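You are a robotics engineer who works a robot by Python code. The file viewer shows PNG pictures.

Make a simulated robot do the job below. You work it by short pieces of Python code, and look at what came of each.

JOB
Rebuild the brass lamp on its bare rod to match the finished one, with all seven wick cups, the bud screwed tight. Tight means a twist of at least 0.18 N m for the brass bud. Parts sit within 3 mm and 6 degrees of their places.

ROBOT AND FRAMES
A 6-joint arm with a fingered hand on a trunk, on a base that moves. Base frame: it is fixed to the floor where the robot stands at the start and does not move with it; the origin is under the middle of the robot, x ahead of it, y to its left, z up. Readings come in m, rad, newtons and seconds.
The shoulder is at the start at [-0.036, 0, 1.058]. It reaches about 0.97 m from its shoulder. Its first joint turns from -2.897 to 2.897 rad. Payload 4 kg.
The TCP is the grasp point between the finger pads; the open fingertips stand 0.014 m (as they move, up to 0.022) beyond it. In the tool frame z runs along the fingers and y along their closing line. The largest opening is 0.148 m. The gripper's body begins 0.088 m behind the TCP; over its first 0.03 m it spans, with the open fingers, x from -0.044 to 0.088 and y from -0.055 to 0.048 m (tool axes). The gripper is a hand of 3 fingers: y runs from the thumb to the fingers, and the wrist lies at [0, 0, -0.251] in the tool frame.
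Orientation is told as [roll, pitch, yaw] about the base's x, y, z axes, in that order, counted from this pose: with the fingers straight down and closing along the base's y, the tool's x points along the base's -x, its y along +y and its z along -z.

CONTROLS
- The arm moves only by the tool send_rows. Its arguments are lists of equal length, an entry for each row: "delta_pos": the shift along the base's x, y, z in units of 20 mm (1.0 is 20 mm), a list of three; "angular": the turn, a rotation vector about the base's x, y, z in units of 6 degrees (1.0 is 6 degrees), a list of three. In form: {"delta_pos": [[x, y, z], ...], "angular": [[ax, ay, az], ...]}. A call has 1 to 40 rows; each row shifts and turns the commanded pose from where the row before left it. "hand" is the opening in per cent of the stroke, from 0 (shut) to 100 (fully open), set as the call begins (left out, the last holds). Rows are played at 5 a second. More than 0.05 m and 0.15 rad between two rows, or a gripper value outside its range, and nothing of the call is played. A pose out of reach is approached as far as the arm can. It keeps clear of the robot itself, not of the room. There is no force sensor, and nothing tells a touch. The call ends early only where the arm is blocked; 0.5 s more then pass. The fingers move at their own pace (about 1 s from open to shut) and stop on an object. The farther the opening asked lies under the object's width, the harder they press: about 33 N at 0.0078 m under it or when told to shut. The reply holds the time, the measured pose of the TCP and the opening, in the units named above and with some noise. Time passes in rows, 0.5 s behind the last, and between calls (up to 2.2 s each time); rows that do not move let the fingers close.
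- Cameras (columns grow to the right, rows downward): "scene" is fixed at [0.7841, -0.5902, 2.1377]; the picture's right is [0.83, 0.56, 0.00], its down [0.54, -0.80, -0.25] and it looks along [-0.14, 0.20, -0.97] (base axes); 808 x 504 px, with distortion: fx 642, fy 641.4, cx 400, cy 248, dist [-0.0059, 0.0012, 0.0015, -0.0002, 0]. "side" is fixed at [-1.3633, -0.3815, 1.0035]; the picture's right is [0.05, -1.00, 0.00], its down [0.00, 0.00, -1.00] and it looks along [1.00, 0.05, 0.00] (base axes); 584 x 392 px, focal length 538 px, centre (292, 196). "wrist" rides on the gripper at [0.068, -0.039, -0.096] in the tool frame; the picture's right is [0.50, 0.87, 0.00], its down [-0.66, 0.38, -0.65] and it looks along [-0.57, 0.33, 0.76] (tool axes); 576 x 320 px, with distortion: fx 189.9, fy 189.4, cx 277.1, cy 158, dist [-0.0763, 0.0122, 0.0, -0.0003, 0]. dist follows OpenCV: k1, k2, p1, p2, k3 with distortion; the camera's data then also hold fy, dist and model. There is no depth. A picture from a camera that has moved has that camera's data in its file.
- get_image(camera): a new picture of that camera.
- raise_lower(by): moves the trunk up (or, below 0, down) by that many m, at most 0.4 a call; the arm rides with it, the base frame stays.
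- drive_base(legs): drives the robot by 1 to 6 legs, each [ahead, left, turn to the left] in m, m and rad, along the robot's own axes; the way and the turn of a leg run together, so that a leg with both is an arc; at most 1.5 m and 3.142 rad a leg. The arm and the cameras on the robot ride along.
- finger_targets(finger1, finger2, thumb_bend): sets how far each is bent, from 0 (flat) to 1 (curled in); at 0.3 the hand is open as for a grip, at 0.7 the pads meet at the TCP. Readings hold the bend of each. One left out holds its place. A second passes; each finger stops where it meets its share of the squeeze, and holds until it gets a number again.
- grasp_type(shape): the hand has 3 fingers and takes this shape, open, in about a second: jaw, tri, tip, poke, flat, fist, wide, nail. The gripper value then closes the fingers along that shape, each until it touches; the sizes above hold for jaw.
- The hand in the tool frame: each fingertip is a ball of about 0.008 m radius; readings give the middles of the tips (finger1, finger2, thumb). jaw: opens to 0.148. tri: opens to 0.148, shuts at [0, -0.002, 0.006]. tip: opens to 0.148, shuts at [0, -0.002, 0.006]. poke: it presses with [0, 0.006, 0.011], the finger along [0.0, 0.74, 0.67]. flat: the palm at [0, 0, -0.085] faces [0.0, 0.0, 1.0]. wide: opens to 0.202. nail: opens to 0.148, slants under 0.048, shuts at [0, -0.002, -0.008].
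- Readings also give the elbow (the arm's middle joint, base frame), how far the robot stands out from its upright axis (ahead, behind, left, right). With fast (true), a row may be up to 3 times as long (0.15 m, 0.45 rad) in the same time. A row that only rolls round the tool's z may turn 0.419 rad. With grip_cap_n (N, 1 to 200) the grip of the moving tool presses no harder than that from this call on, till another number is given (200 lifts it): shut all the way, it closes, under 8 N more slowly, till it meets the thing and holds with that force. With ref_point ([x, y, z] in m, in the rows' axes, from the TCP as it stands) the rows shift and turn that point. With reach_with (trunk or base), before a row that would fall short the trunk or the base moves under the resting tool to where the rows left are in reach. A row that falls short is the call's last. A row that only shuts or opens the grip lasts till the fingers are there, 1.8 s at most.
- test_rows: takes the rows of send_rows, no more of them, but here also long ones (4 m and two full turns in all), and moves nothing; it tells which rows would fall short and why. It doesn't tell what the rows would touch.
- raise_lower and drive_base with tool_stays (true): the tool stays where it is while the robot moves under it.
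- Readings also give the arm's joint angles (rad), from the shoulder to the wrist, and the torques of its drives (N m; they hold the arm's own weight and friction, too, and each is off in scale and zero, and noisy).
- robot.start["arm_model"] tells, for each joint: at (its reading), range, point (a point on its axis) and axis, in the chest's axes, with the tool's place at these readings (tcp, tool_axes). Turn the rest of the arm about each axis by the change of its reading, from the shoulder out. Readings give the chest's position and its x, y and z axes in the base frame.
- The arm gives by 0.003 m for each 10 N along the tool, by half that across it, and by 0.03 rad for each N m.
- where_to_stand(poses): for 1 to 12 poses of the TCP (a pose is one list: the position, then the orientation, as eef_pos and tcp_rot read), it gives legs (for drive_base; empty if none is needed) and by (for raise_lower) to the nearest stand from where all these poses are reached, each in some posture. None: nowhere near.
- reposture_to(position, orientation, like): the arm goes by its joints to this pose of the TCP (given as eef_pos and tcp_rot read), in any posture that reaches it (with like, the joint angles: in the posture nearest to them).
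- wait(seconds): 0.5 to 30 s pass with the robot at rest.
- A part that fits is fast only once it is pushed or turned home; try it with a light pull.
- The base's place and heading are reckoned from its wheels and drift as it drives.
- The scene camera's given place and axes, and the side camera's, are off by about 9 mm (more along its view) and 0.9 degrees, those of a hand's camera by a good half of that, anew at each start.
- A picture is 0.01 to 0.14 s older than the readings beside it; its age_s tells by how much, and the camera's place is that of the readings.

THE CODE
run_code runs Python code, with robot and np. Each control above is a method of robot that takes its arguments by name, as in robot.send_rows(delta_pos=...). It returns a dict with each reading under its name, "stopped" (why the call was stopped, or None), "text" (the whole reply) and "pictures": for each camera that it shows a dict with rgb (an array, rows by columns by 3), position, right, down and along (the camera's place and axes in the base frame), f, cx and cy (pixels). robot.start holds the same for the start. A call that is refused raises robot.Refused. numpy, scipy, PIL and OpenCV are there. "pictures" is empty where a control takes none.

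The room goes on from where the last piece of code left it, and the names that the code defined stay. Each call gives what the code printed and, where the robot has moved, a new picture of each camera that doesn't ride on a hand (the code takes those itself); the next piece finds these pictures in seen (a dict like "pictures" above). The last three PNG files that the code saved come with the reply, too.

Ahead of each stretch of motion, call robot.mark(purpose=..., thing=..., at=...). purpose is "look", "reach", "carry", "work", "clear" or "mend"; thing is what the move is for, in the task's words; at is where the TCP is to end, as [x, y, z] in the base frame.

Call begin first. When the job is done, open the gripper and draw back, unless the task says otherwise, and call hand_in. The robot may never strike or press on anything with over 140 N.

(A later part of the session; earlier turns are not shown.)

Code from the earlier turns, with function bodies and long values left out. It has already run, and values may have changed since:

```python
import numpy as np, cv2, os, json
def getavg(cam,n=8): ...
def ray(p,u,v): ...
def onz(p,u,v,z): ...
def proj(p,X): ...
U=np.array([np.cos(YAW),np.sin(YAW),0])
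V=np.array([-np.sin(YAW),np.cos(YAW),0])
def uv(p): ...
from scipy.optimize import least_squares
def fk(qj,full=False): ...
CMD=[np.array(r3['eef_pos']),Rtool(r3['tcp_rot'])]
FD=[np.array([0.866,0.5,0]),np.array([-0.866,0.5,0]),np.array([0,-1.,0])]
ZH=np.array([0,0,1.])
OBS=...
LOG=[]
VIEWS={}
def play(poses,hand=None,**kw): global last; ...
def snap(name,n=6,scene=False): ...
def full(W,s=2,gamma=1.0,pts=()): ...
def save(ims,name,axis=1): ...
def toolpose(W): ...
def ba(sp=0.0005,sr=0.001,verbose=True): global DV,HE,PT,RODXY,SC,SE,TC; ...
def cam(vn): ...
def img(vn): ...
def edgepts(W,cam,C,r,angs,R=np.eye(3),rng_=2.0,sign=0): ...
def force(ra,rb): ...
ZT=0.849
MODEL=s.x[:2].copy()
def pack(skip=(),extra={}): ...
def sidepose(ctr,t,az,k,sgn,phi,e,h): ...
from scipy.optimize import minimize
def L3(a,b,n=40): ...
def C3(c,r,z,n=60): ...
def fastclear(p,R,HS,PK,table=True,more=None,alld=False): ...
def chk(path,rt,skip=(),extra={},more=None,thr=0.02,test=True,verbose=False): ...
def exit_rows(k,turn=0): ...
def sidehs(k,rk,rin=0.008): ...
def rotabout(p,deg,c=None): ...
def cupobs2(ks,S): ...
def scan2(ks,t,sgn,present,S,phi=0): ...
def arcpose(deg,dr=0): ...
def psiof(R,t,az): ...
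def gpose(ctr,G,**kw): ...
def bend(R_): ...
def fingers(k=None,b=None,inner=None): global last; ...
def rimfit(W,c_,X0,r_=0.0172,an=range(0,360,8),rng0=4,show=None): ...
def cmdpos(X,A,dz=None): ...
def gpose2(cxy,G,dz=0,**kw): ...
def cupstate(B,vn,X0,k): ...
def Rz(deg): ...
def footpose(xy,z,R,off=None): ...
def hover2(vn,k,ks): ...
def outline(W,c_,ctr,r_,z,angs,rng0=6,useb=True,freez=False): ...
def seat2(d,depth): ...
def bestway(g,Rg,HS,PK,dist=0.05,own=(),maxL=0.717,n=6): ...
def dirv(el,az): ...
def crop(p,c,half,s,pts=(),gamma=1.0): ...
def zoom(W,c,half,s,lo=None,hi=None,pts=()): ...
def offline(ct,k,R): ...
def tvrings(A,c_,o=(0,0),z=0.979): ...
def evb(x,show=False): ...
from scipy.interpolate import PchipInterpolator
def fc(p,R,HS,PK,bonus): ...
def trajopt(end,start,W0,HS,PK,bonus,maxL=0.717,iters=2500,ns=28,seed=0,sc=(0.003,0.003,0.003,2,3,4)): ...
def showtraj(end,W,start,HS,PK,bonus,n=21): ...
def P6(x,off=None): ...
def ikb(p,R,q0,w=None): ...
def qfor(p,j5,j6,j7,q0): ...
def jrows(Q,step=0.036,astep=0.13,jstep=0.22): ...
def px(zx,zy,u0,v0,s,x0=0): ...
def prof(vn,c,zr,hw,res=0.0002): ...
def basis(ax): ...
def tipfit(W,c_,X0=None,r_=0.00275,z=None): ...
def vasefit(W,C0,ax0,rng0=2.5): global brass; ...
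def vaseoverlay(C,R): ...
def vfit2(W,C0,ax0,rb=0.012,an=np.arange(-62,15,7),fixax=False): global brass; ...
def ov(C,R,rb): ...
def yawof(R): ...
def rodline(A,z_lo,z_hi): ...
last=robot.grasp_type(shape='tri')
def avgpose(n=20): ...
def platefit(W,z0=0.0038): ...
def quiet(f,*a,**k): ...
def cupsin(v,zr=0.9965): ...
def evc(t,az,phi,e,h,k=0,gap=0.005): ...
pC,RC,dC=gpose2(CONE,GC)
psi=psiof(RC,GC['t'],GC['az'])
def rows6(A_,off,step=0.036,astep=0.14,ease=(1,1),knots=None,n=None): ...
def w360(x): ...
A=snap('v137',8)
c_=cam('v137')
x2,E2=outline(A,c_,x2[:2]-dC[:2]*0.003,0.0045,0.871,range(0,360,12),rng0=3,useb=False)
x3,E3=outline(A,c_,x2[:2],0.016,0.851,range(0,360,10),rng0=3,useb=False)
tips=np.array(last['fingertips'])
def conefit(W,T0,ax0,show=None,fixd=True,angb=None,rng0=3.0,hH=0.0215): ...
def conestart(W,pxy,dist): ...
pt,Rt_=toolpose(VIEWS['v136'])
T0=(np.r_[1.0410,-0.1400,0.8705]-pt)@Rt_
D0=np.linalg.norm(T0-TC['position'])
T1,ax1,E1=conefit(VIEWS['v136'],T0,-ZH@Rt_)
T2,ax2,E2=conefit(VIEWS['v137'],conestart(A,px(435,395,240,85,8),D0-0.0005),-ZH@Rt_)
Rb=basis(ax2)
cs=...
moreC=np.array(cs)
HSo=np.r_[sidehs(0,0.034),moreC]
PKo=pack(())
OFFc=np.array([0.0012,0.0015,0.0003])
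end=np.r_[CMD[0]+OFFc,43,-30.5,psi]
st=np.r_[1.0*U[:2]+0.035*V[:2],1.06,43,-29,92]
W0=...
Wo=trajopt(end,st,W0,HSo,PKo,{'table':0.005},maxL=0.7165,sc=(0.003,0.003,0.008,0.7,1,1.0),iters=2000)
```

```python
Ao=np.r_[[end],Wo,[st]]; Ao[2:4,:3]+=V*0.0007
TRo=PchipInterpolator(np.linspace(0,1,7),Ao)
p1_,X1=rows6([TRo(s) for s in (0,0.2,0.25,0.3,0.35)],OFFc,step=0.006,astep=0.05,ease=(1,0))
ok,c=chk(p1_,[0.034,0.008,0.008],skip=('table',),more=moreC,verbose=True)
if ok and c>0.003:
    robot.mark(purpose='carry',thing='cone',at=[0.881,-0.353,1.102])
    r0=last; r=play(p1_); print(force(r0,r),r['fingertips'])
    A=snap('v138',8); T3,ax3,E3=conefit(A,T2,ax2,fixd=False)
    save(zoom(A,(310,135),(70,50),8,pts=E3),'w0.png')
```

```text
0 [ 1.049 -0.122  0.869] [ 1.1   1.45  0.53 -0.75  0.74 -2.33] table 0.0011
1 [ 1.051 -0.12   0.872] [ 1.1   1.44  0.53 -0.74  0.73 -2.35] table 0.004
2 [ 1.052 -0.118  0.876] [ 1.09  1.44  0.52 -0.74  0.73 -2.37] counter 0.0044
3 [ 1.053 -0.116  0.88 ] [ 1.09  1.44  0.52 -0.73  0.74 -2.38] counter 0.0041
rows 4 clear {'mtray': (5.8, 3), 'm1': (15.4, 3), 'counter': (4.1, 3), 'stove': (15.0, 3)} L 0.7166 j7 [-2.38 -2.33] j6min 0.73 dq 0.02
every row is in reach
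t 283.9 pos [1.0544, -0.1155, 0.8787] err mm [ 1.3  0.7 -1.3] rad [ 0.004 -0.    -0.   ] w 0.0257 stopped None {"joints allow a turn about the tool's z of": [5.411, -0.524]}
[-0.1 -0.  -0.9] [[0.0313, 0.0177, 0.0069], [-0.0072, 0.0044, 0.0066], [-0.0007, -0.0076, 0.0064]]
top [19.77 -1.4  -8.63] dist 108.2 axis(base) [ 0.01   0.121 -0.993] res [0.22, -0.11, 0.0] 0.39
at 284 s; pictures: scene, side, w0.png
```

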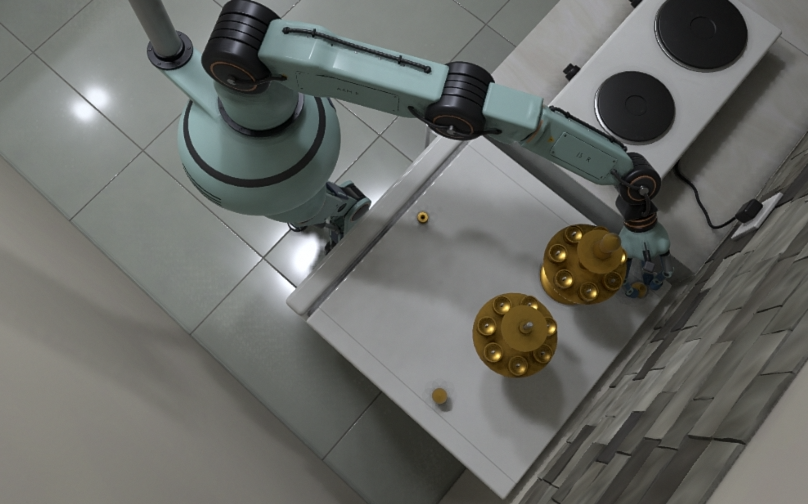

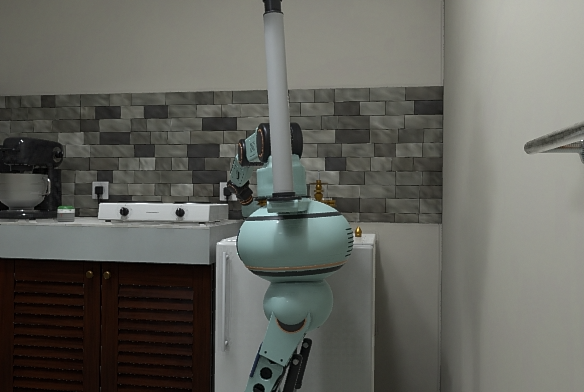

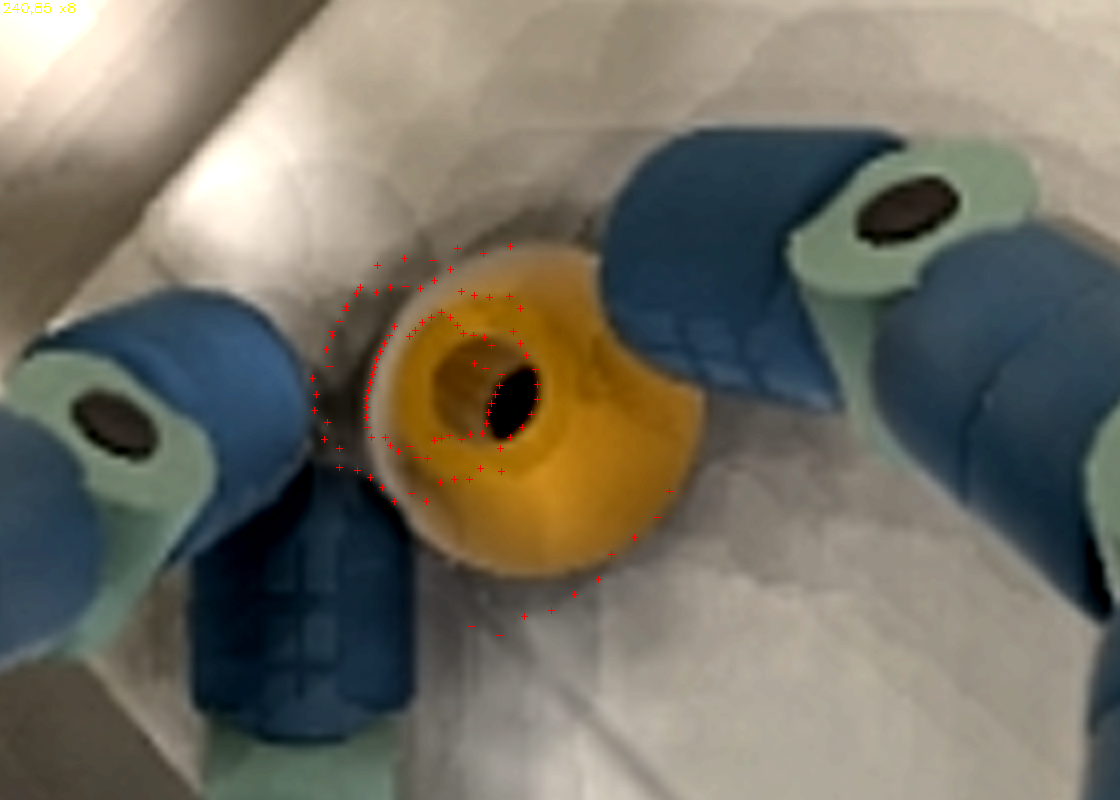

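```python
c_=cam('v138'); X0=onz(c_,*px(485,388,240,85,8),0.8705)
x2,E2=outline(A,c_,X0,0.0045,0.8705,range(0,360,12),rng0=2,useb=False); x3,E3=outline(A,c_,x2,0.016,0.851,list(range(-130,120,8)),rng0=2,useb=False); print(x2,x3,toolpose(A)[0]-CMD[0])
pt,Rt_=toolpose(A); conefit(A,(x2-pt)@Rt_,-ZH@Rt_,fixd=False,rng0=2)
n=len(LOG)
for i in range(44,n):
    p,R,rr=LOG[i]
    if rr.get('shape')=='tri' and (i<50 or rr['t']>200) and rr['t']<228: print(i,np.round(p,4),rr['width'],np.round([np.array(t)@d_*1e3 for t,d_ in zip(rr['fingertips'],FD)],1),np.round(np.array(rr['fingertips'])[:,2]*1e3,1),rr['t'],rr['joint torques'][1],rr['joint torques'][3])
for vn,W in VIEWS.items():
    if 'read' in W and W['read'].get('bend') and np.ptp(W['read']['bend'])>0.06: rr=W['read']; print(vn,np.round(W['cmd'][0],4),rr['bend'],np.round([np.array(t)@d_*1e3 for t,d_ in zip(rr['fingertips'],FD)],1),np.round(np.array(rr['fingertips'])[:,2]*1e3,1))
```

```text
ctr off [-0.   0.2  0. ] res 0.09
ctr off [0.7 0.3 0. ] res 0.16
[ 1.0511 -0.1308  0.8705] [ 1.0518 -0.1305  0.851 ] [ 0.0016  0.0018 -0.0003]
top [13.56  9.55  7.74] dist 128.4 axis(base) [ 0.021  0.003 -1.   ] res [-0.03, 0.09, -0.05] 0.08
44 [ 0.6279 -0.4768  0.8745] 0.0497 [32.  33.  31.6] [6.4 6.2 5.9] 90.7 -20.79 -3.97
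45 [ 0.6279 -0.4768  0.8745] 0.0205 [17.7 16.  17. ] [4.5 4.6 5.4] 92.4 -20.95 -4.17
46 [ 0.6279 -0.4768  0.8945] 0.021 [17.3 16.  16.8] [5.4 4.6 4.5] 93.4 -21.42 -5.45
47 [ 0.8745 -0.3731  1.1499] 0.0209 [15.9 16.2 16.8] [5.4 5.  4.5] 97.5 -29.45 -8.14
48 [ 0.8747 -0.3737  1.1414] 0.0209 [15.9 16.2 16.8] [5.4 5.  4.5] 98.3 -29.13 -8.73
49 [ 0.8747 -0.3737  1.044 ] 0.0208 [15.9 16.2 16.8] [5.4 5.  4.5] 100.4 -28.86 -8.52
99 [ 0.9411 -0.5388  0.8693] 0.0529 [33.8 34.8 33.5] [5.6 6.4 5.6] 217.2 -27.5 -6.58
100 [ 0.9411 -0.5388  0.8693] 0.0368 [26.4 28.  25.9] [5.6 5.4 6.6] 217.9 -28.29 -7.4
101 [ 0.9411 -0.5388  0.8693] 0.0308 [24.6 22.5 21.2] [5.5 4.8 5.1] 218.8 -29.51 -7.7
102 [ 0.9391 -0.5378  0.8853] 0.0309 [23.3 22.5 21.2] [4.9 4.8 5.1] 219.7 -29.78 -8.36
103 [ 0.8753 -0.3738  1.1682] 0.0295 [19.5 20.1 21.2] [4.2 4.1 5.1] 222.3 -22.96 -8.05
104 [ 0.8761 -0.3734  1.1615] 0.03 [20.4 22.3 21.2] [4.9 5.1 5.1] 223.4 -26.46 -7.57
105 [ 0.8755 -0.3726  1.1307] 0.0302 [20.6 21.1 20.5] [3.8 5.3 4.8] 225.0 -25.77 -7.82
106 [ 0.8755 -0.3726  1.108 ] 0.0302 [20.6 21.1 20.5] [3.8 5.3 4.8] 226.0 -26.62 -7.33
107 [ 0.8755 -0.3726  1.044 ] 0.0296 [20.6 21.1 20.5] [3.8 5.3 4.8] 227.5 -26.87 -7.42
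v4 [ 0.8485 -0.4988  0.935 ] [0.57, 0.57, 0.5] [33.6 33.2 44.1] [4.3 3.8 5.6]
v19 [ 0.6611 -0.2635  0.8555] [0.61, 0.61, 0.49] [31.2 31.  32.3] [-7.8 -7.2 -8.5]
v20 [ 0.6611 -0.2635  0.8485] [0.61, 0.61, 0.49] [31.4 31.2 32.3] [-9.2 -9.2 -8.5]
v21 [ 0.6611 -0.2635  0.8485] [0.64, 0.64, 0.52] [26.9 26.5 28.5] [-8.2 -7.9 -8. ]
v22 [ 0.6611 -0.2635  0.8625] [0.64, 0.65, 0.53] [26.1 26.2 27.5] [-8.5 -9.  -8.9]
v23 [ 0.6611 -0.2635  0.8625] [0.64, 0.65, 0.53] [26.1 26.2 27.5] [-8.5 -9.  -8.9]
v24 [ 0.8752 -0.373   1.1303] [0.65, 0.65, 0.53] [26.1 26.2 26.4] [-8.5 -9.  -7.9]
v25 [ 0.875  -0.373   1.1033] [0.65, 0.64, 0.53] [26.3 27.  26.4] [-8.7 -8.3 -7.9]
v74 [ 0.9697 -0.473   0.8956] [0.46, 0.63, 0.68] [51.4 19.3 12.5] [7.4 7.8 6.9]
v75 [ 0.9858 -0.4555  0.872 ] [0.41, 0.69, 0.7] [60.9  9.   8.7] [6.  6.4 6.4]
v76 [ 0.9858 -0.4555  0.872 ] [0.52, 0.69, 0.7] [41.6  9.   8.8] [7.6 6.4 6.9]
v77 [ 0.9838 -0.4575  0.883 ] [0.52, 0.7, 0.69] [42.2  9.   8.5] [8.4 6.4 6.1]
v78 [ 0.8862 -0.4172  1.0075] [0.52, 0.7, 0.69] [42.2  9.6  7.7] [8.4 5.  3.6]
v79 [ 0.8853 -0.4149  0.9983] [0.52, 0.69, 0.7] [42.2  9.1  7.1] [8.4 5.8 6.1]
v80 [ 0.8853 -0.4149  0.9983] [0.43, 0.7, 0.7] [57.6  8.4  7.1] [6.5 5.5 6.1]
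v81 [ 1.0016 -0.4719  0.907 ] [0.68, 0.7, 0.33] [10.6  7.6 77.9] [6.4 5.6 6.8]
v82 [ 1.0239 -0.4272  0.8714] [0.69, 0.7, 0.3] [ 9.4  7.6 88.2] [5.8 5.6 4.4]
v83 [ 1.022  -0.4285  0.8714] [0.69, 0.7, 0.31] [ 9.4  7.6 90.8] [5.8 5.6 1.7]
v84 [ 1.022  -0.4285  0.8714] [0.69, 0.7, 0.42] [ 9.4  7.6 61.9] [5.8 5.6 5.9]
v85 [ 1.022  -0.4285  0.8714] [0.69, 0.7, 0.54] [ 9.4  8.6 39.7] [5.8 5.2 7. ]
v86 [ 1.018  -0.4375  0.8824] [0.7, 0.7, 0.52] [ 8.5  8.6 41.5] [5.8 4.8 6.2]
v87 [ 0.8609 -0.4423  1.006 ] [0.7, 0.7, 0.52] [ 8.5  8.6 41.5] [5.8 4.8 6.2]
v88 [ 0.8635 -0.4442  0.9962] [0.7, 0.7, 0.52] [ 8.5  8.6 41.5] [5.8 4.8 6.2]
v89 [ 0.8635 -0.4442  0.9962] [0.7, 0.69, 0.45] [ 8.5  9.1 53.6] [5.8 7.7 6.5]
v90 [ 1.0113 -0.312   1.0362] [0.7, 0.69, 0.46] [ 8.1  9.  52.9] [6.  6.6 6.6]
v96 [ 1.0134 -0.3158  1.0454] [0.69, 0.7, 0.33] [ 8.4  7.7 78.4] [5.9 6.  7.1]
v97 [ 1.0462 -0.268   0.8873] [0.69, 0.7, 0.3] [ 8.4  7.7 84.3] [5.9 6.  6.6]
v98 [ 1.0568 -0.2542  0.8685] [0.69, 0.7, 0.3] [ 8.4  7.7 84.3] [5.9 6.  6.6]
v99 [ 1.0568 -0.2542  0.8685] [0.69, 0.7, 0.52] [ 8.9  7.7 41.2] [5.9 6.  6. ]
v100 [ 0.8045 -0.3988  1.004 ] [0.71, 0.7, 0.54] [ 7.5  8.8 40.7] [4.5 6.4 7.4]
v101 [ 0.8032 -0.3987  0.9961] [0.71, 0.7, 0.54] [ 7.5  8.8 40.7] [4.5 6.4 7.4]
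v102 [ 0.8032 -0.3987  0.9961] [0.7, 0.7, 0.45] [ 8.8  7.9 52.9] [6.  5.9 6. ]
v103 [ 0.9389 -0.5384  0.9243] [0.7, 0.7, 0.46] [ 8.8  7.9 52.9] [6.  5.9 6. ]
v113 [ 0.7656 -0.1611  0.866 ] [0.61, 0.61, 0.49] [31.9 31.1 32.6] [-8.  -8.6 -8.3]
v114 [ 0.766  -0.1621  0.8485] [0.64, 0.64, 0.53] [27.3 27.5 27.3] [-8.6 -8.5 -8.2]
v115 [ 0.766  -0.1621  0.8725] [0.64, 0.65, 0.53] [26.8 27.1 27.2] [-9.4 -9.6 -9.5]
v116 [ 0.8746 -0.3732  1.127 ] [0.64, 0.64, 0.53] [26.8 27.1 26.9] [-9.4 -9.6 -8.7]
v117 [ 0.8739 -0.3731  1.1148] [0.64, 0.65, 0.53] [26.7 27.1 26.9] [-7.8 -9.6 -8.7]
v118 [ 0.8739 -0.3731  1.041 ] [0.64, 0.64, 0.53] [26.1 26.9 25.8] [-8.8 -8.1 -9. ]
v134 [ 1.0443 -0.1068  0.947 ] [0.51, 0.7, 0.7] [42.3  8.3  9.2] [6.9 6.3 6. ]
v135 [ 1.0599 -0.1147  0.8792] [0.49, 0.69, 0.7] [46.4  8.3  7.6] [6.6 6.3 6.4]
v136 [ 1.0476 -0.122   0.8682] [0.49, 0.7, 0.7] [46.4  7.9  7.6] [6.6 5.6 6.4]
v137 [ 1.0476 -0.122   0.8682] [0.57, 0.69, 0.7] [33.3  9.2  7.6] [4.  6.1 6.4]
v138 [ 1.0531 -0.1162  0.88  ] [0.55, 0.7, 0.7] [36.   8.4  7.6] [6.9 6.6 6.4]
at 284 s; pictures: none, as the robot has not moved
```

```python
ims=[]
for v in ('v134','v135','v136','v138'):
    c_=cam(v); pts=np.r_[proj(c_,L3((0.95,0.066,0.9),(1.116,0.066,0.9),24)),proj(c_,L3((0.95,0.072,0.9),(1.116,0.072,0.9),24))]
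    ims.append(zoom(VIEWS[v],(200,205),(70,95),3,lo=30,hi=190,pts=pts))
save(ims,'w.png')
save(full(VIEWS['v136'],2,0.8,pts=proj(cam('v136'),C3(MODEL,0.0773,0.972,120))),'w0.png')
S=getavg('scene',8); save(zoom(S,(635,255),(60,60),8,pts=np.r_[proj(SC,L3((0.9,0.066,0.9),(1.116,0.066,0.9),24)),proj(SC,C3(MODEL,0.0773,0.977,60))]),'w1.png')
```

```text
at 284 s; pictures: w.png, w0.png, w1.png
```

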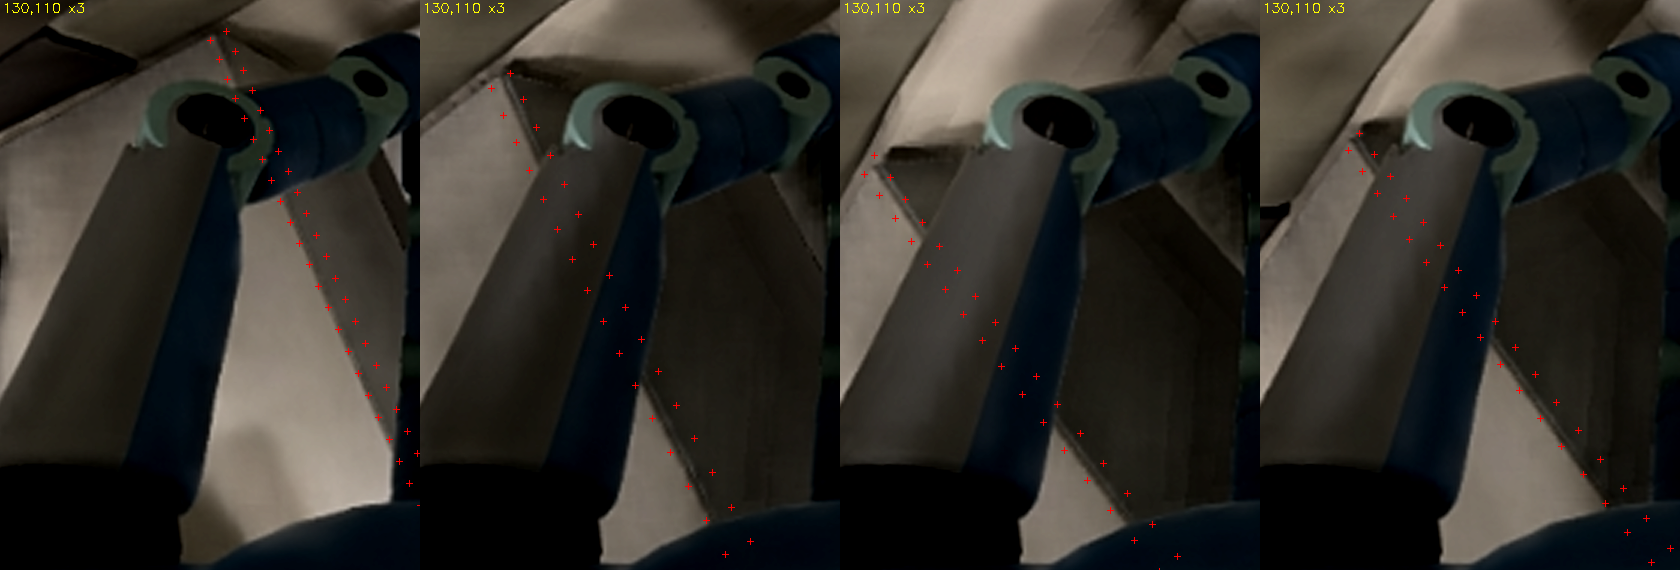

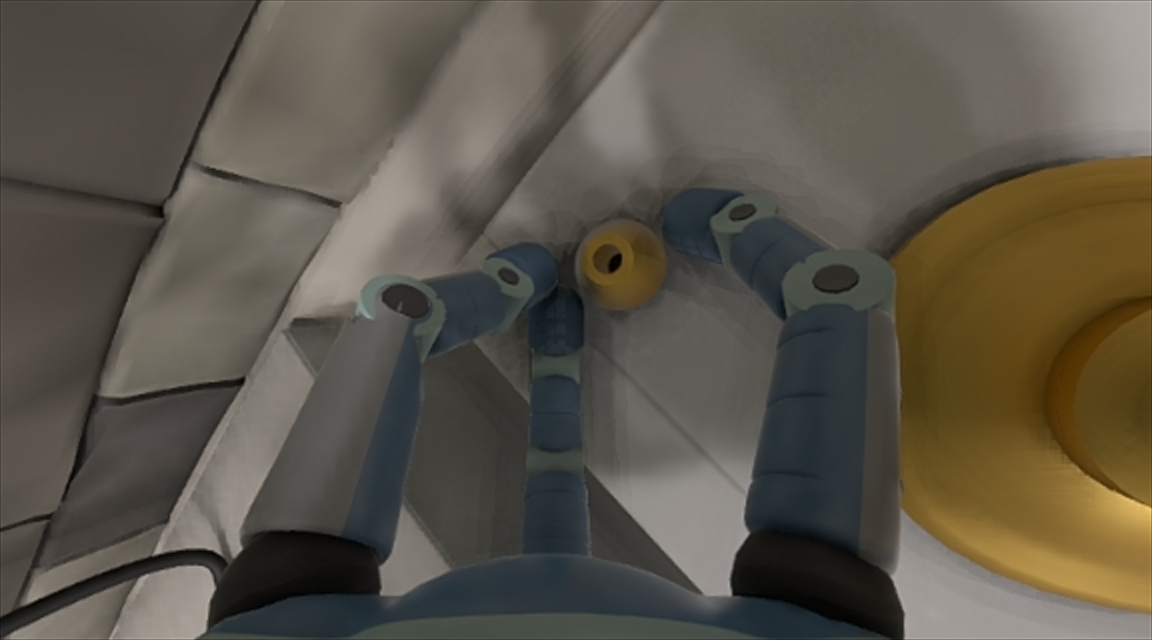

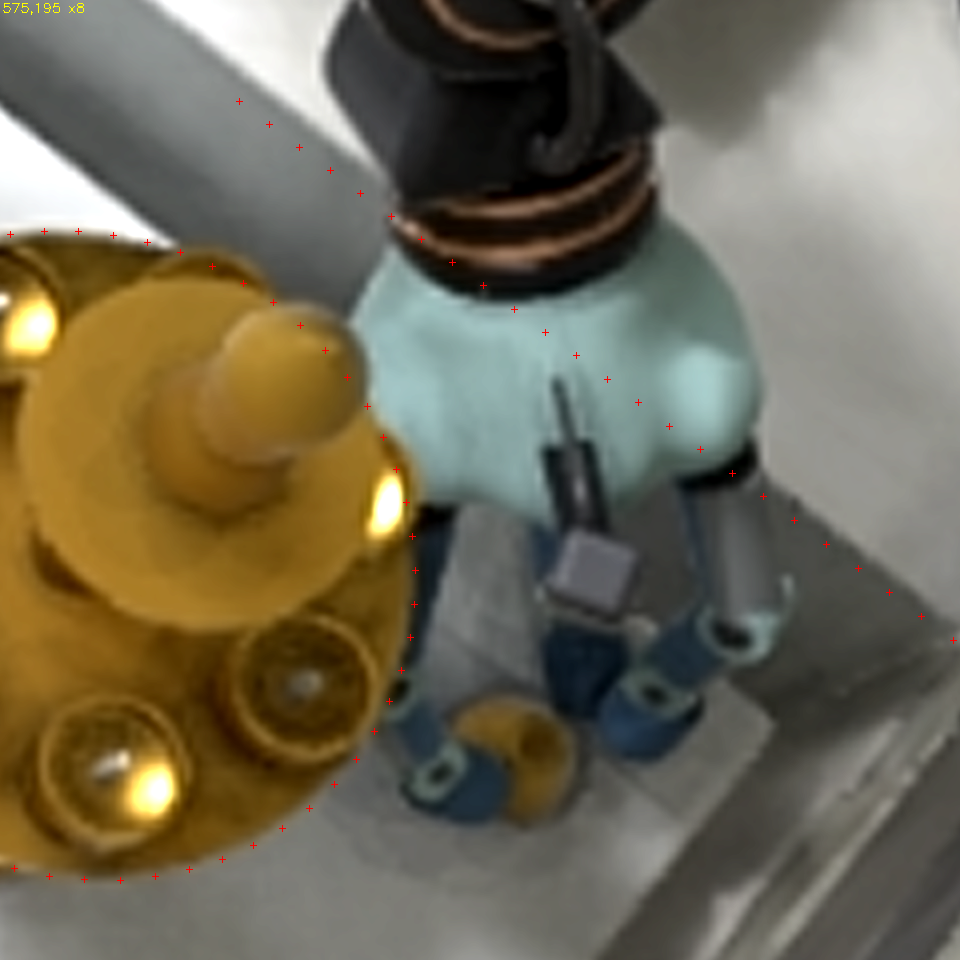

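```python
CONE=np.array([1.0513,-0.1307]); PKc=pack(())
def evc(t,az,phi,e,h,k=0,gap=0.004):
    p,R,d=sidepose(CONE,t,az,k,-1,phi,e,h); rk=e+0.012+0.008+gap
    c,L=fastclear(p,R,sidehs(k,rk),PKc,alld=True); tb=c.pop('table'); c['counter']+=0.003; return min(c.values()),tb,L,c,p,R,d
tipz=lambda p,R,rk:[round((p+R@np.r_[FD[i][:2]*(rk if i==0 else 0.008),0.0062])[2]*1e3-ZT*1e3,1) for i in range(3)]
for phi in (-2,-6,-10):
  for e in (0.018,0.021):
    def f(x):
        c,tb,L,_,p,R,d=evc(x[0],x[1],phi,e,x[2]/1e3)
        return (-c+5*(max(0,L-0.7168)+max(0,0.0002-tb)))*1e3+0.5*x[2]
    x0=np.array([44,-27,15.]); best=minimize(f,x0,method='Nelder-Mead',options=dict(initial_simplex=np.r_[[x0],x0+np.diag([3,4,2.])],maxfev=300,xatol=0.1,fatol=0.02))
    c,tb,L,cc,p,R,d=evc(best.x[0],best.x[1],phi,e,best.x[2]/1e3); print(phi,e,np.round(best.x,1),'clear %.1f tb %.1f L %.4f'%(c*1e3,tb*1e3,L),{k_:round(float(v)*1e3,1) for k_,v in cc.items() if v<0.012},tipz(p,R,0.034),np.round(p,4),round(psiof(R,best.x[0],best.x[1]),1))
print(CMD[0]+OFFc,X1[-1])
```

```text
-2 0.018 [ 41.2 -24.6  14. ] clear 8.0 tb 0.2 L 0.7167 {'mtray': 8.1, 'counter': 8.0} [np.float64(13.1), np.float64(9.4), np.float64(18.6)] [ 1.0559 -0.113   0.8676] 93.4
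-2 0.021 [ 42.6 -22.2  14.5] clear 7.5 tb 0.2 L 0.7105 {'mtray': 7.5, 'counter': 7.5} [np.float64(13.7), np.float64(9.9), np.float64(19.3)] [ 1.0563 -0.1101  0.868 ] 95.8
-6 0.018 [ 45.3 -22.9  14.1] clear 7.5 tb 0.2 L 0.7055 {'mtray': 7.6, 'counter': 7.5} [np.float64(12.5), np.float64(10.4), np.float64(20.2)] [ 1.0559 -0.1132  0.8684] 91.1
-6 0.021 [ 45.7 -20.7  14.1] clear 7.2 tb 0.2 L 0.7017 {'mtray': 7.2, 'counter': 7.2} [np.float64(12.6), np.float64(10.5), np.float64(20.4)] [ 1.0564 -0.1103  0.8685] 93.3
-10 0.018 [ 44.3 -22.2  12.1] clear 7.2 tb 0.2 L 0.7066 {'mtray': 7.3, 'counter': 7.2} [np.float64(9.6), np.float64(9.5), np.float64(19.0)] [ 1.0565 -0.1137  0.8672] 87.8
-10 0.021 [ 44.7 -19.9  11.8] clear 6.9 tb 0.2 L 0.7029 {'mtray': 6.9, 'counter': 6.9} [np.float64(9.8), np.float64(9.6), np.float64(19.2)] [ 1.0571 -0.1108  0.8673] 90.1
[ 1.0543 -0.1147  0.8803] [  1.0543  -0.1147   0.8803  43.331  -28.5926  91.1841]
at 284 s; pictures: none, as the robot has not moved
```

```python
GC=dict(t=44.0,az=-22.8,k=0,sgn=-1,phi=-8,e=0.019,h=0.013)
pC,RC,dC=gpose2(CONE,GC); psi=psiof(RC,GC['t'],GC['az']); acr=np.cross(ZH,dC); acr/=np.linalg.norm(acr); print(acr)
pC=pC+acr*0.001
print(tipz(pC,RC,0.034),pC,psi)
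OFFc=np.array([0.0015,0.0017,0.0001]); cur=np.r_[CMD[0]+OFFc,X1[-1][3:]]; end=np.r_[pC,44,-22.8,psi]
mid=cur+(end-cur)*0.5; mid[3:]=cur[3:]+(end[3:]-cur[3:])*0.7
fin,XF=rows6([cur,mid,end],OFFc,step=0.006,astep=0.035,ease=(0,1))
ex={'cone':(CONE.copy(),0.0105,0.8485,0.871),'conew':(CONE.copy(),0.0155,0.8485,0.853)}
ok,c=chk(fin,[0.045,0.008,0.008],skip=('table',),extra=ex,verbose=True)
if ok and c>0.0008:
    robot.mark(purpose='mend',thing='cone',at=[float(x) for x in fin[-1][0]])
    fingers(0,0.50,None)
    r0=last; r=play(fin); print(force(r0,r),r['fingertips'])
    A=snap('v139',8); c_=cam('v139'); print(toolpose(A)[0]-CMD[0],fk(last['joint angles'])[0]-CMD[0])
    x2,E2=outline(A,c_,CONE,0.0045,0.8705,range(0,360,12),rng0=2,useb=False)
    pt,Rt_=toolpose(A); T1,ax1,E1=conefit(A,(x2-pt)@Rt_,-ZH@Rt_,fixd=False,rng0=2)
    def tipsrel(T,ax,W):
        Rw=W['cmd'][1]; b=T+ax*0.0215; out=[]
        for t in np.array(W['read']['fingertips']):
            h=-(t-b)@ax; rad=(t-b)+ax*h; rho=np.linalg.norm(rad); out.append([round(float(v)*1e3,1) for v in (h,(Rw@rad)@dC,(Rw@rad)@acr,(rho-(0.016-0.42*(h-0.0025)))*0.922-0.008)])
        print('tips h, along, across, gap',out)
    tipsrel(T1,ax1,A)
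    save(zoom(A,(310,135),(70,50),8,pts=E1),'w0.png')
```

```text
[ 0.8782 -0.4783  0.    ]
[np.float64(11.0), np.float64(10.0), np.float64(19.5)] [ 1.0577 -0.1131  0.8678] 89.20072778082738
0 [ 1.054 -0.116  0.878] [ 1.1   1.41  0.58 -0.75  0.69 -2.33] cone 0.0024
1 [ 1.054 -0.116  0.875] [ 1.1   1.4   0.61 -0.77  0.64 -2.29] cone 0.0031
2 [ 1.056 -0.115  0.87 ] [ 1.11  1.4   0.63 -0.78  0.61 -2.26] table 0.0023
3 [ 1.056 -0.115  0.868] [ 1.11  1.4   0.63 -0.78  0.6  -2.25] table 0.0004
rows 4 clear {'mtray': (5.0, 0), 'm1': (15.3, 0), 'm2': (18.5, 3), 'cone': (1.9, 0), 'conew': (1.9, 3), 'counter': (3.6, 3), 'stove': (15.5, 0)} L 0.7157 j7 [-2.33 -2.25] j6min 0.6 dq 0.06
every row is in reach
t 284.8 bend [0.5, 0.7, 0.7] tips [[0.0391, 0.0226, 0.0057], [-0.0072, 0.0044, 0.0066], [-0.0007, -0.0076, 0.0064]] stopped None
t 286.1 pos [1.0552, -0.1148, 0.8678] err mm [-1.  -0.   0.1] rad [-0.002  0.004  0.001] w 0.0345 stopped None {"joints allow a turn about the tool's z of": [5.236, -0.698]}
[ 0.6 -0.1  2. ] [[0.039, 0.0226, 0.0067], [-0.0072, 0.0044, 0.0066], [-0.0007, -0.0076, 0.0064]]
[0.0004 0.0012 0.0011] [ 0.0007 -0.0009  0.0007]
ctr off [-1.9  0.7  0. ] res 0.12
top [18.34  4.63 -4.02] dist 114.8 axis(base) [ 0.031  0.018 -0.999] res [-0.03, 0.07, -0.01] 0.05
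tips h, along, across, gap [[8.3, 26.0, 3.4, 3.7], [6.7, -23.2, -2.0, 0.4], [16.1, -23.0, 7.9, 4.9]]
at 286 s; pictures: scene, side, w0.png
```

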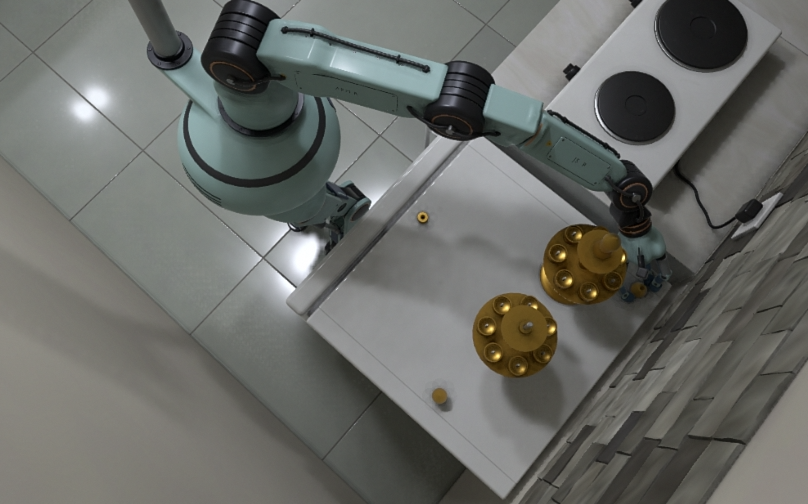

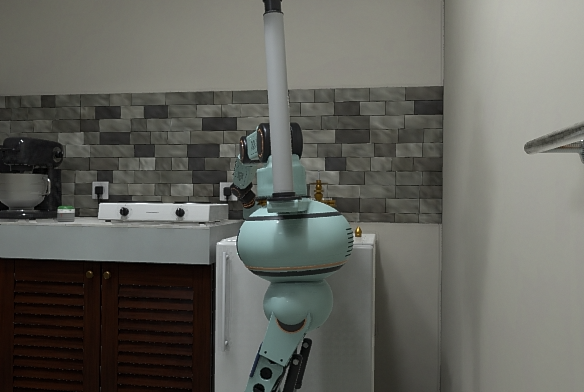

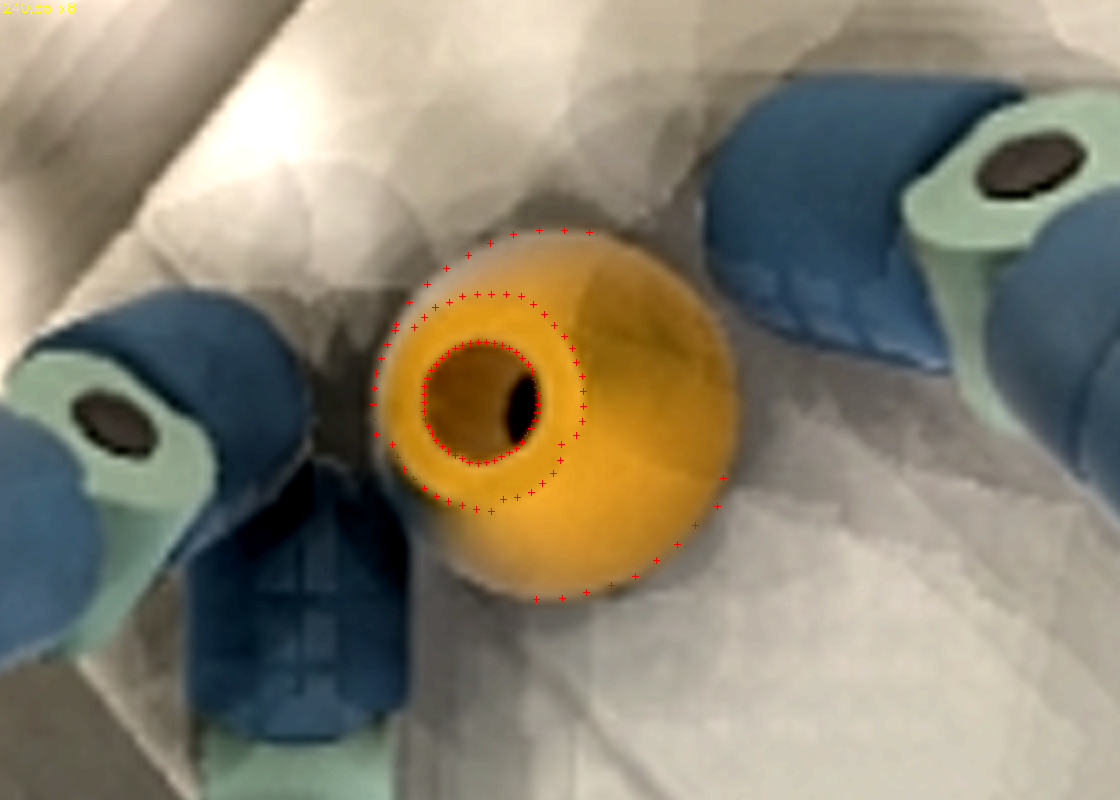

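```python
fingers(0,0.582,None)
A=snap('v140',8)
T2,ax2,E2=conefit(A,T1-FD[0]*0.003,ax1,fixd=False,rng0=3.5); tipsrel(T2,ax2,A); print(np.round([np.array(t)@d_*1e3 for t,d_ in zip(last['fingertips'],FD)],1),last['joint torques'])
save(zoom(A,(310,135),(70,50),8,pts=E2),'w0.png')
```

```text
t 287.3 bend [0.55, 0.7, 0.7] tips [[0.0294, 0.0168, 0.0069], [-0.007, 0.0043, 0.0066], [0.0007, -0.0079, 0.0063]] stopped None
top [15.21  3.13 -3.46] dist 116.0 axis(base) [ 0.032  0.019 -0.999] res [-0.01, 0.03, -0.01] 0.06
tips h, along, across, gap [[9.5, 18.4, 3.5, -2.8], [7.1, -19.6, -2.1, -2.8], [17.1, -18.4, 8.3, 1.5]]
[33.9  8.2  7.9] [2.31, -27.0, 0.36, -6.01, -0.05, -0.06, 0.17]
at 287 s; pictures: scene, side, w0.png
```

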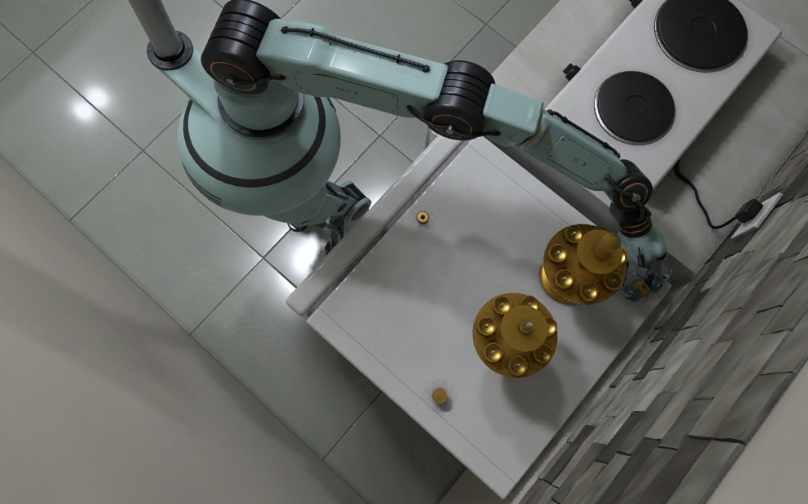

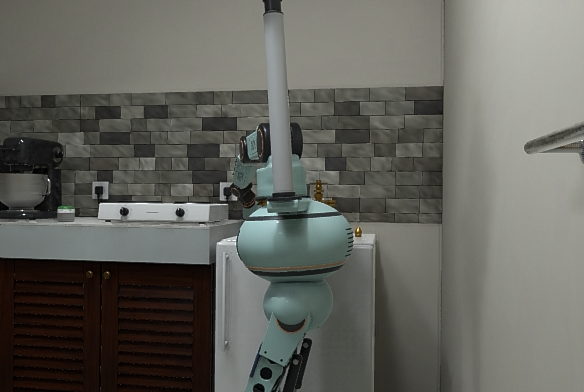

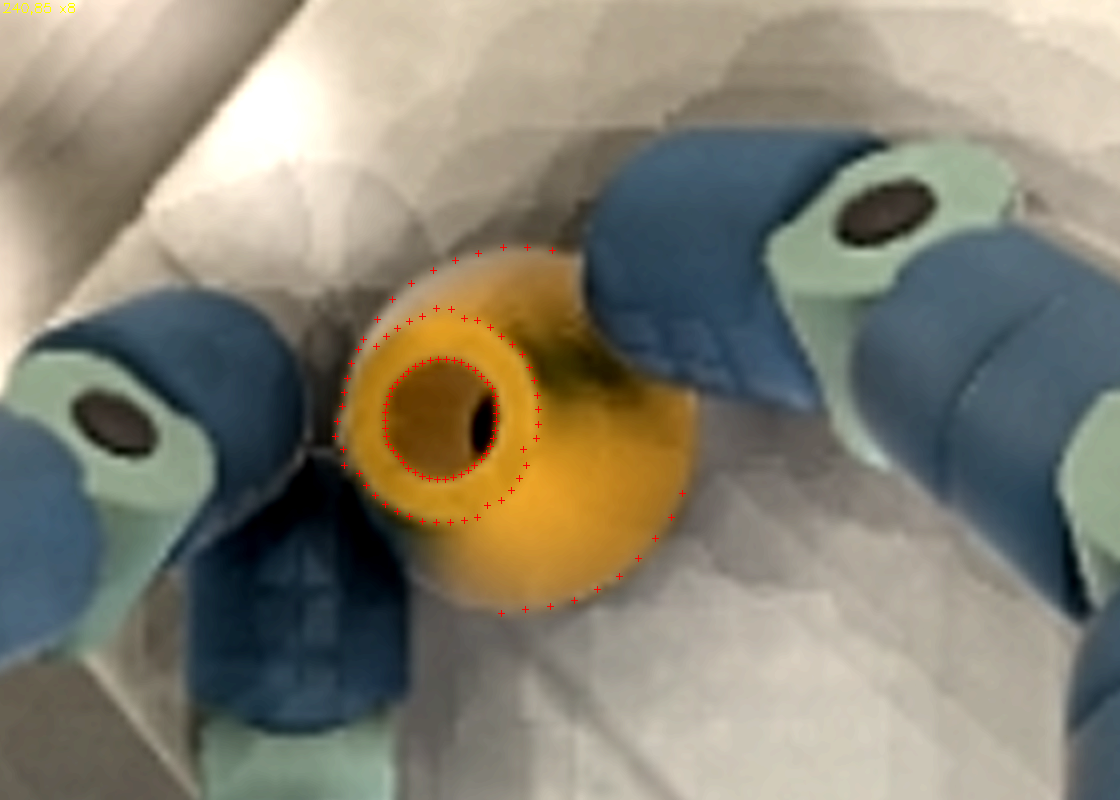

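```python
Rb=basis(ax2); moreC=np.array([np.r_[T2+ax2*0.018+0.0125*(Rb[:,0]*np.cos(a)+Rb[:,1]*np.sin(a)),0.0037] for a in np.linspace(0,2*np.pi,12,endpoint=False)]+[np.r_[T2+ax2*0.007,0.0095]])
HSo=np.r_[sidehs(0,0.034),moreC]; OFFc=np.array([0.0008,0.0008,0.0005]); end=np.r_[CMD[0]+OFFc,44,-22.8,psi]
st=np.r_[1.005*U[:2]+0.035*V[:2],1.06,44,-26,90]
W0=[np.r_[end[:3]+[0,0,0.008]+V*0.001,44,-23,psi],np.r_[end[:3]+[0,0,0.028]+V*0.005+U*0.003,44,-24,psi+1],np.r_[end[:3]+[0,0,0.06]+V*0.012,44,-25,psi+2],np.r_[end[:3]+[0,0,0.10]+V*0.02-U*0.01,44,-25.5,psi+2],np.r_[end[:3]+[0,0,0.145]+V*0.025-U*0.03,44,-26,psi+1]]
Wo=trajopt(end,st,W0,HSo,PKo,{'table':0.004,'counter':0.003},maxL=0.7165,sc=(0.003,0.003,0.008,0.6,1,0.7),iters=2000)
showtraj(end,Wo,st,HSo,PKo,{})
```

```text
its 1999 score (np.float64(5.298983463842535), np.float64(7.0214743460198275))
[ 1.057  -0.114   0.8682] [ 44.  -22.8  89.2] 0.7085 {'mtray': 6.8, 'counter': 4.7, 'table': 0.9}
[ 1.0607 -0.1134  0.8716] [ 43.7 -22.9  90.2] 0.7122 {'mtray': 7.5, 'counter': 4.3, 'table': 4.2}
[ 1.0637 -0.1129  0.8766] [ 43.5 -23.   91.1] 0.7151 {'mtray': 7.6, 'counter': 4.4}
[ 1.0654 -0.1125  0.8827] [ 43.4 -23.2  91.8] 0.7164 {'mtray': 7.0, 'counter': 4.3}
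[ 1.0655 -0.1122  0.8902] [ 43.4 -23.5  92.3] 0.7163 {'mtray': 7.6, 'counter': 4.7}
[ 1.0656 -0.112   0.9003] [ 43.4 -24.1  92.8] 0.7162 {'mtray': 8.8, 'counter': 5.5}
[ 1.0656 -0.1117  0.9114] [ 43.4 -24.7  93.1] 0.7163 {'counter': 8.0}
[ 1.0655 -0.1113  0.922 ] [ 43.4 -25.1  93.2] 0.7161 {}
[ 1.0638 -0.1104  0.9322] [ 43.4 -25.4  93.2] 0.7146 {}
[ 1.0608 -0.109   0.9424] [ 43.4 -25.7  93.1] 0.7121 {}
[ 1.0576 -0.1074  0.9528] [ 43.4 -25.9  93.1] 0.7093 {}
[ 1.054  -0.1056  0.9633] [ 43.4 -26.1  93. ] 0.7065 {}
[ 1.0497 -0.1033  0.9739] [ 43.5 -26.3  92.8] 0.703 {}
[ 1.0449 -0.1008  0.9845] [ 43.5 -26.4  92.5] 0.6993 {}
[ 1.0398 -0.0981  0.995 ] [ 43.6 -26.4  92.2] 0.6953 {}
[ 1.0343 -0.0952  1.0055] [ 43.7 -26.4  91.9] 0.6909 {}
[ 1.0284 -0.092   1.0161] [ 43.8 -26.4  91.5] 0.6864 {}
[ 1.0223 -0.089   1.0268] [ 43.9 -26.3  91.2] 0.6821 {}
[ 1.0159 -0.0859  1.0378] [ 43.9 -26.3  90.8] 0.6776 {}
[ 1.0093 -0.0827  1.0488] [ 44.  -26.1  90.4] 0.6731 {}
[ 1.0025 -0.0795  1.06  ] [ 44. -26.  90.] 0.6686 {}
at 287 s; pictures: none, as the robot has not moved
```

```python
TRo=PchipInterpolator(np.linspace(0,1,7),np.r_[[end],Wo,[st]])
x_a=TRo(0.045); x_a[0]-=0.0018
X1=[x_a,TRo(0.095),TRo(0.14)]; p1_=[P6(x,OFFc) for x in X1]
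ok,c=chk(p1_,[0.034,0.008,0.008],skip=('table',),more=moreC,verbose=True)
if ok and c>0.003:
    robot.mark(purpose='carry',thing='cone',at=[0.881,-0.353,1.102])
    r0=last; r=play(p1_); print(force(r0,r),r['fingertips'])
    A=snap('v141',8); T3,ax3,E3=conefit(A,T2,ax2,fixd=False); tipsrel(T3,ax3,A); print(np.round(ax2,3),np.round(ax3,3))
    save(zoom(A,(310,135),(70,50),8,pts=E3),'w0.png')
```

```text
0 [ 1.058 -0.114  0.871] [ 1.11  1.41  0.61 -0.76  0.61 -2.3 ] table 0.0033
1 [ 1.063 -0.114  0.876] [ 1.11  1.44  0.54 -0.71  0.65 -2.38] counter 0.0034
2 [ 1.064 -0.113  0.881] [ 1.11  1.44  0.51 -0.69  0.67 -2.41] counter 0.0031
rows 3 clear {'mtray': (7.6, 0), 'm1': (15.5, 2), 'm2': (19.0, 0), 'counter': (3.1, 2), 'stove': (17.5, 2)} L 0.7167 j7 [-2.41 -2.3 ] j6min 0.61 dq 0.08
every row is in reach
t 288.4 pos [1.065, -0.113, 0.8811] err mm [0.6 0.4 0.2] rad [ 0.004  0.001 -0.002] w 0.0176 stopped None {"joints allow a turn about the tool's z of": [5.411, -0.524]}
[-1.2 -0.4 -2.6] [[0.0233, 0.0154, 0.0061], [-0.0081, 0.0033, 0.0048], [0.0004, -0.0088, 0.0062]]
top [ 20.53  -0.42 -12.21] dist 105.2 axis(base) [ 0.086  0.017 -0.996] res [0.03, -0.09, -0.03] 0.35
tips h, along, across, gap [[-0.6, 10.1, 2.4, -14.4], [-2.6, -23.0, -3.4, -3.2], [5.7, -22.0, 8.9, 0.4]]
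[-0.282  0.617  0.734] [-0.31   0.553  0.773]
at 289 s; pictures: scene, side, w0.png
```

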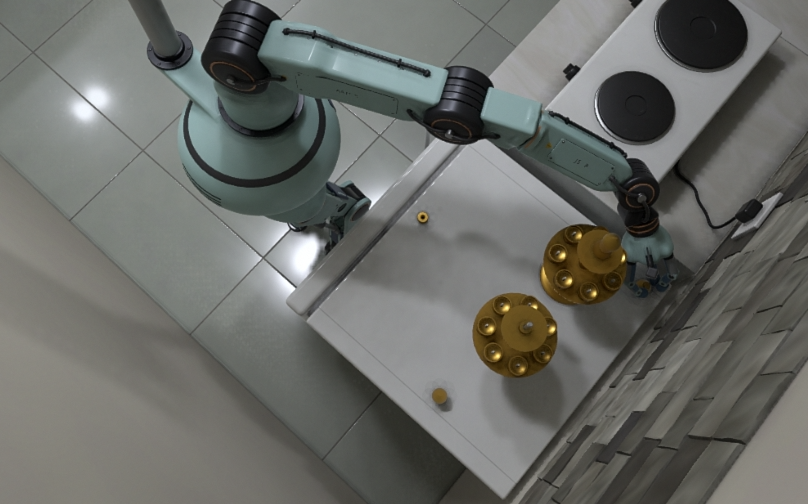

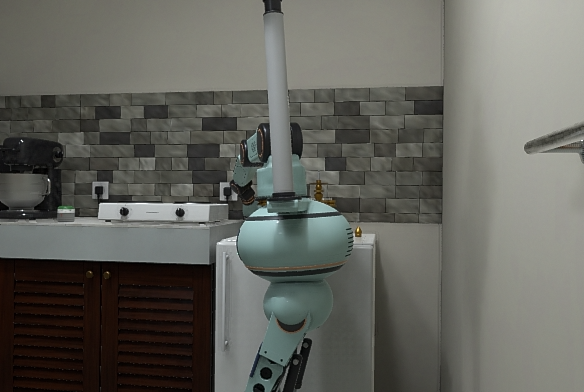

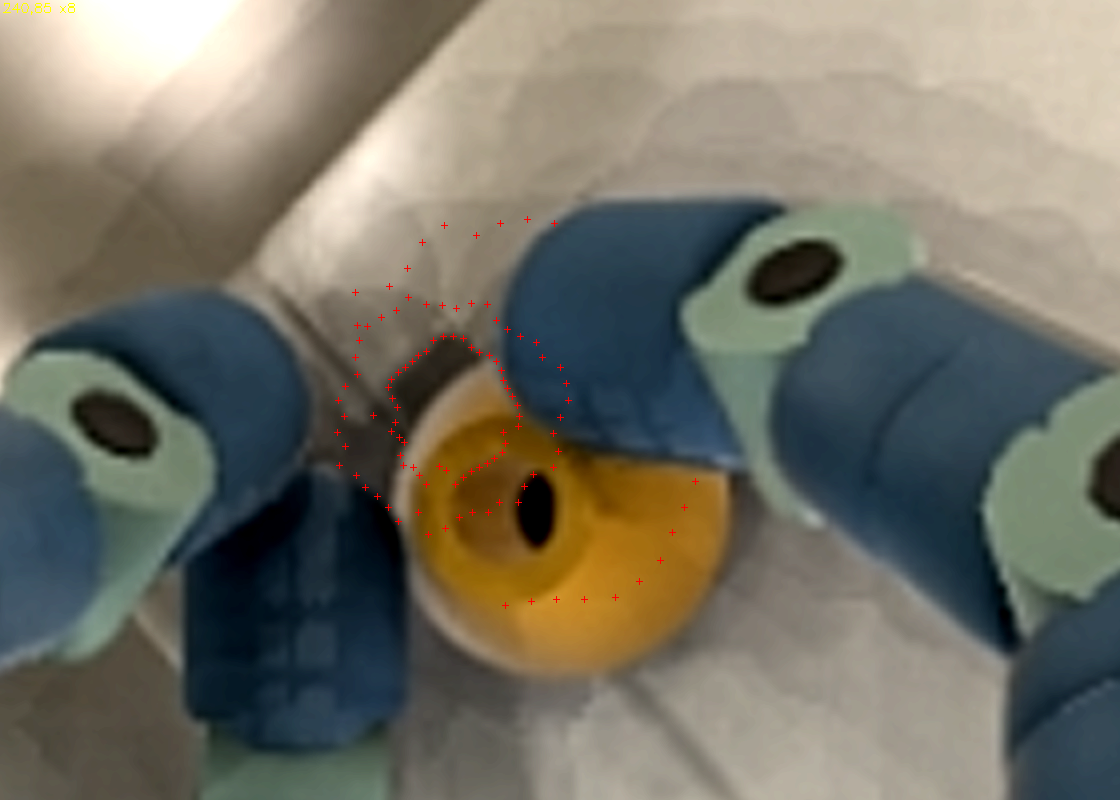

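```python
A=snap('v142',8); c_=cam('v142'); X0=onz(c_,*px(503,510,240,85,8),0.8705)
x3,E3=outline(A,c_,X0,0.016,0.851,list(range(90,300,8)),rng0=3,useb=False); x2,E2=outline(A,c_,x3,0.0045,0.8705,range(0,360,12),rng0=1.5,useb=False); print(x2,x3,uv(x3),toolpose(A)[0]-CMD[0])
print(last['fingertips'])
save(zoom(A,(310,145),(70,50),8,pts=np.r_[E2,E3]),'w0.png')
ims=[]
for v,ctr,half in (('v136',(1.0,0.0),0.08),('v135',(1.0,0.0),0.08),('v134',(1.0,0.0),0.08)):
    W=VIEWS[v]; c2=cam(v); us=np.arange(0.92,1.12,0.0004)[::-1]; vs=np.arange(-0.06,0.09,0.0004)[::-1]
    X=us[:,None,None]*U+vs[None,:,None]*V+ZT*ZH; P=proj(c2,X.reshape(-1,3)).reshape(len(us),len(vs),2).astype(np.float32)
    im=(np.clip(cv2.remap(W['avg'].astype(np.float32),P[...,0],P[...,1],cv2.INTER_CUBIC)/200,0,1)**0.8*255).astype(np.uint8).copy()
    for vv in np.arange(-0.04,0.081,0.02): j=int(round((0.09-vv)/0.0004)); im[::12,j]=(255,0,0); cv2.putText(im,'%d'%round(vv*1e3),(j-10,12),0,0.35,(255,255,0))
    ims.append(im)
W=getavg('scene',8); us=np.arange(0.6,1.12,0.001)[::-1]; vs=np.arange(-0.2,0.15,0.001)[::-1]
X=us[:,None,None]*U+vs[None,:,None]*V+ZT*ZH; P=proj(SC,X.reshape(-1,3)).reshape(len(us),len(vs),2).astype(np.float32)
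im=np.clip(cv2.remap(W['avg'].astype(np.float32),P[...,0],P[...,1],cv2.INTER_CUBIC),0,255).astype(np.uint8).copy()
for vv in np.arange(-0.04,0.081,0.04): j=int(round((0.15-vv)/0.001)); im[::12,j]=(255,0,0); cv2.putText(im,'%d'%round(vv*1e3),(j-10,12),0,0.35,(255,255,0))
save(ims+[im],'w.png')
```

```text
ctr off [ 0.  -0.2  0. ] res 0.32
ctr off [0.1 0.4 0. ] res 0.11
[ 1.0537 -0.1218  0.8705] [ 1.0536 -0.1221  0.851 ] [ 1.0607 -0.0015  0.851 ] [-0.0001  0.0006  0.0001]
[[0.0233, 0.0154, 0.0061], [-0.0081, 0.0033, 0.0048], [0.0004, -0.0088, 0.0062]]
at 289 s; pictures: w0.png, w.png
```

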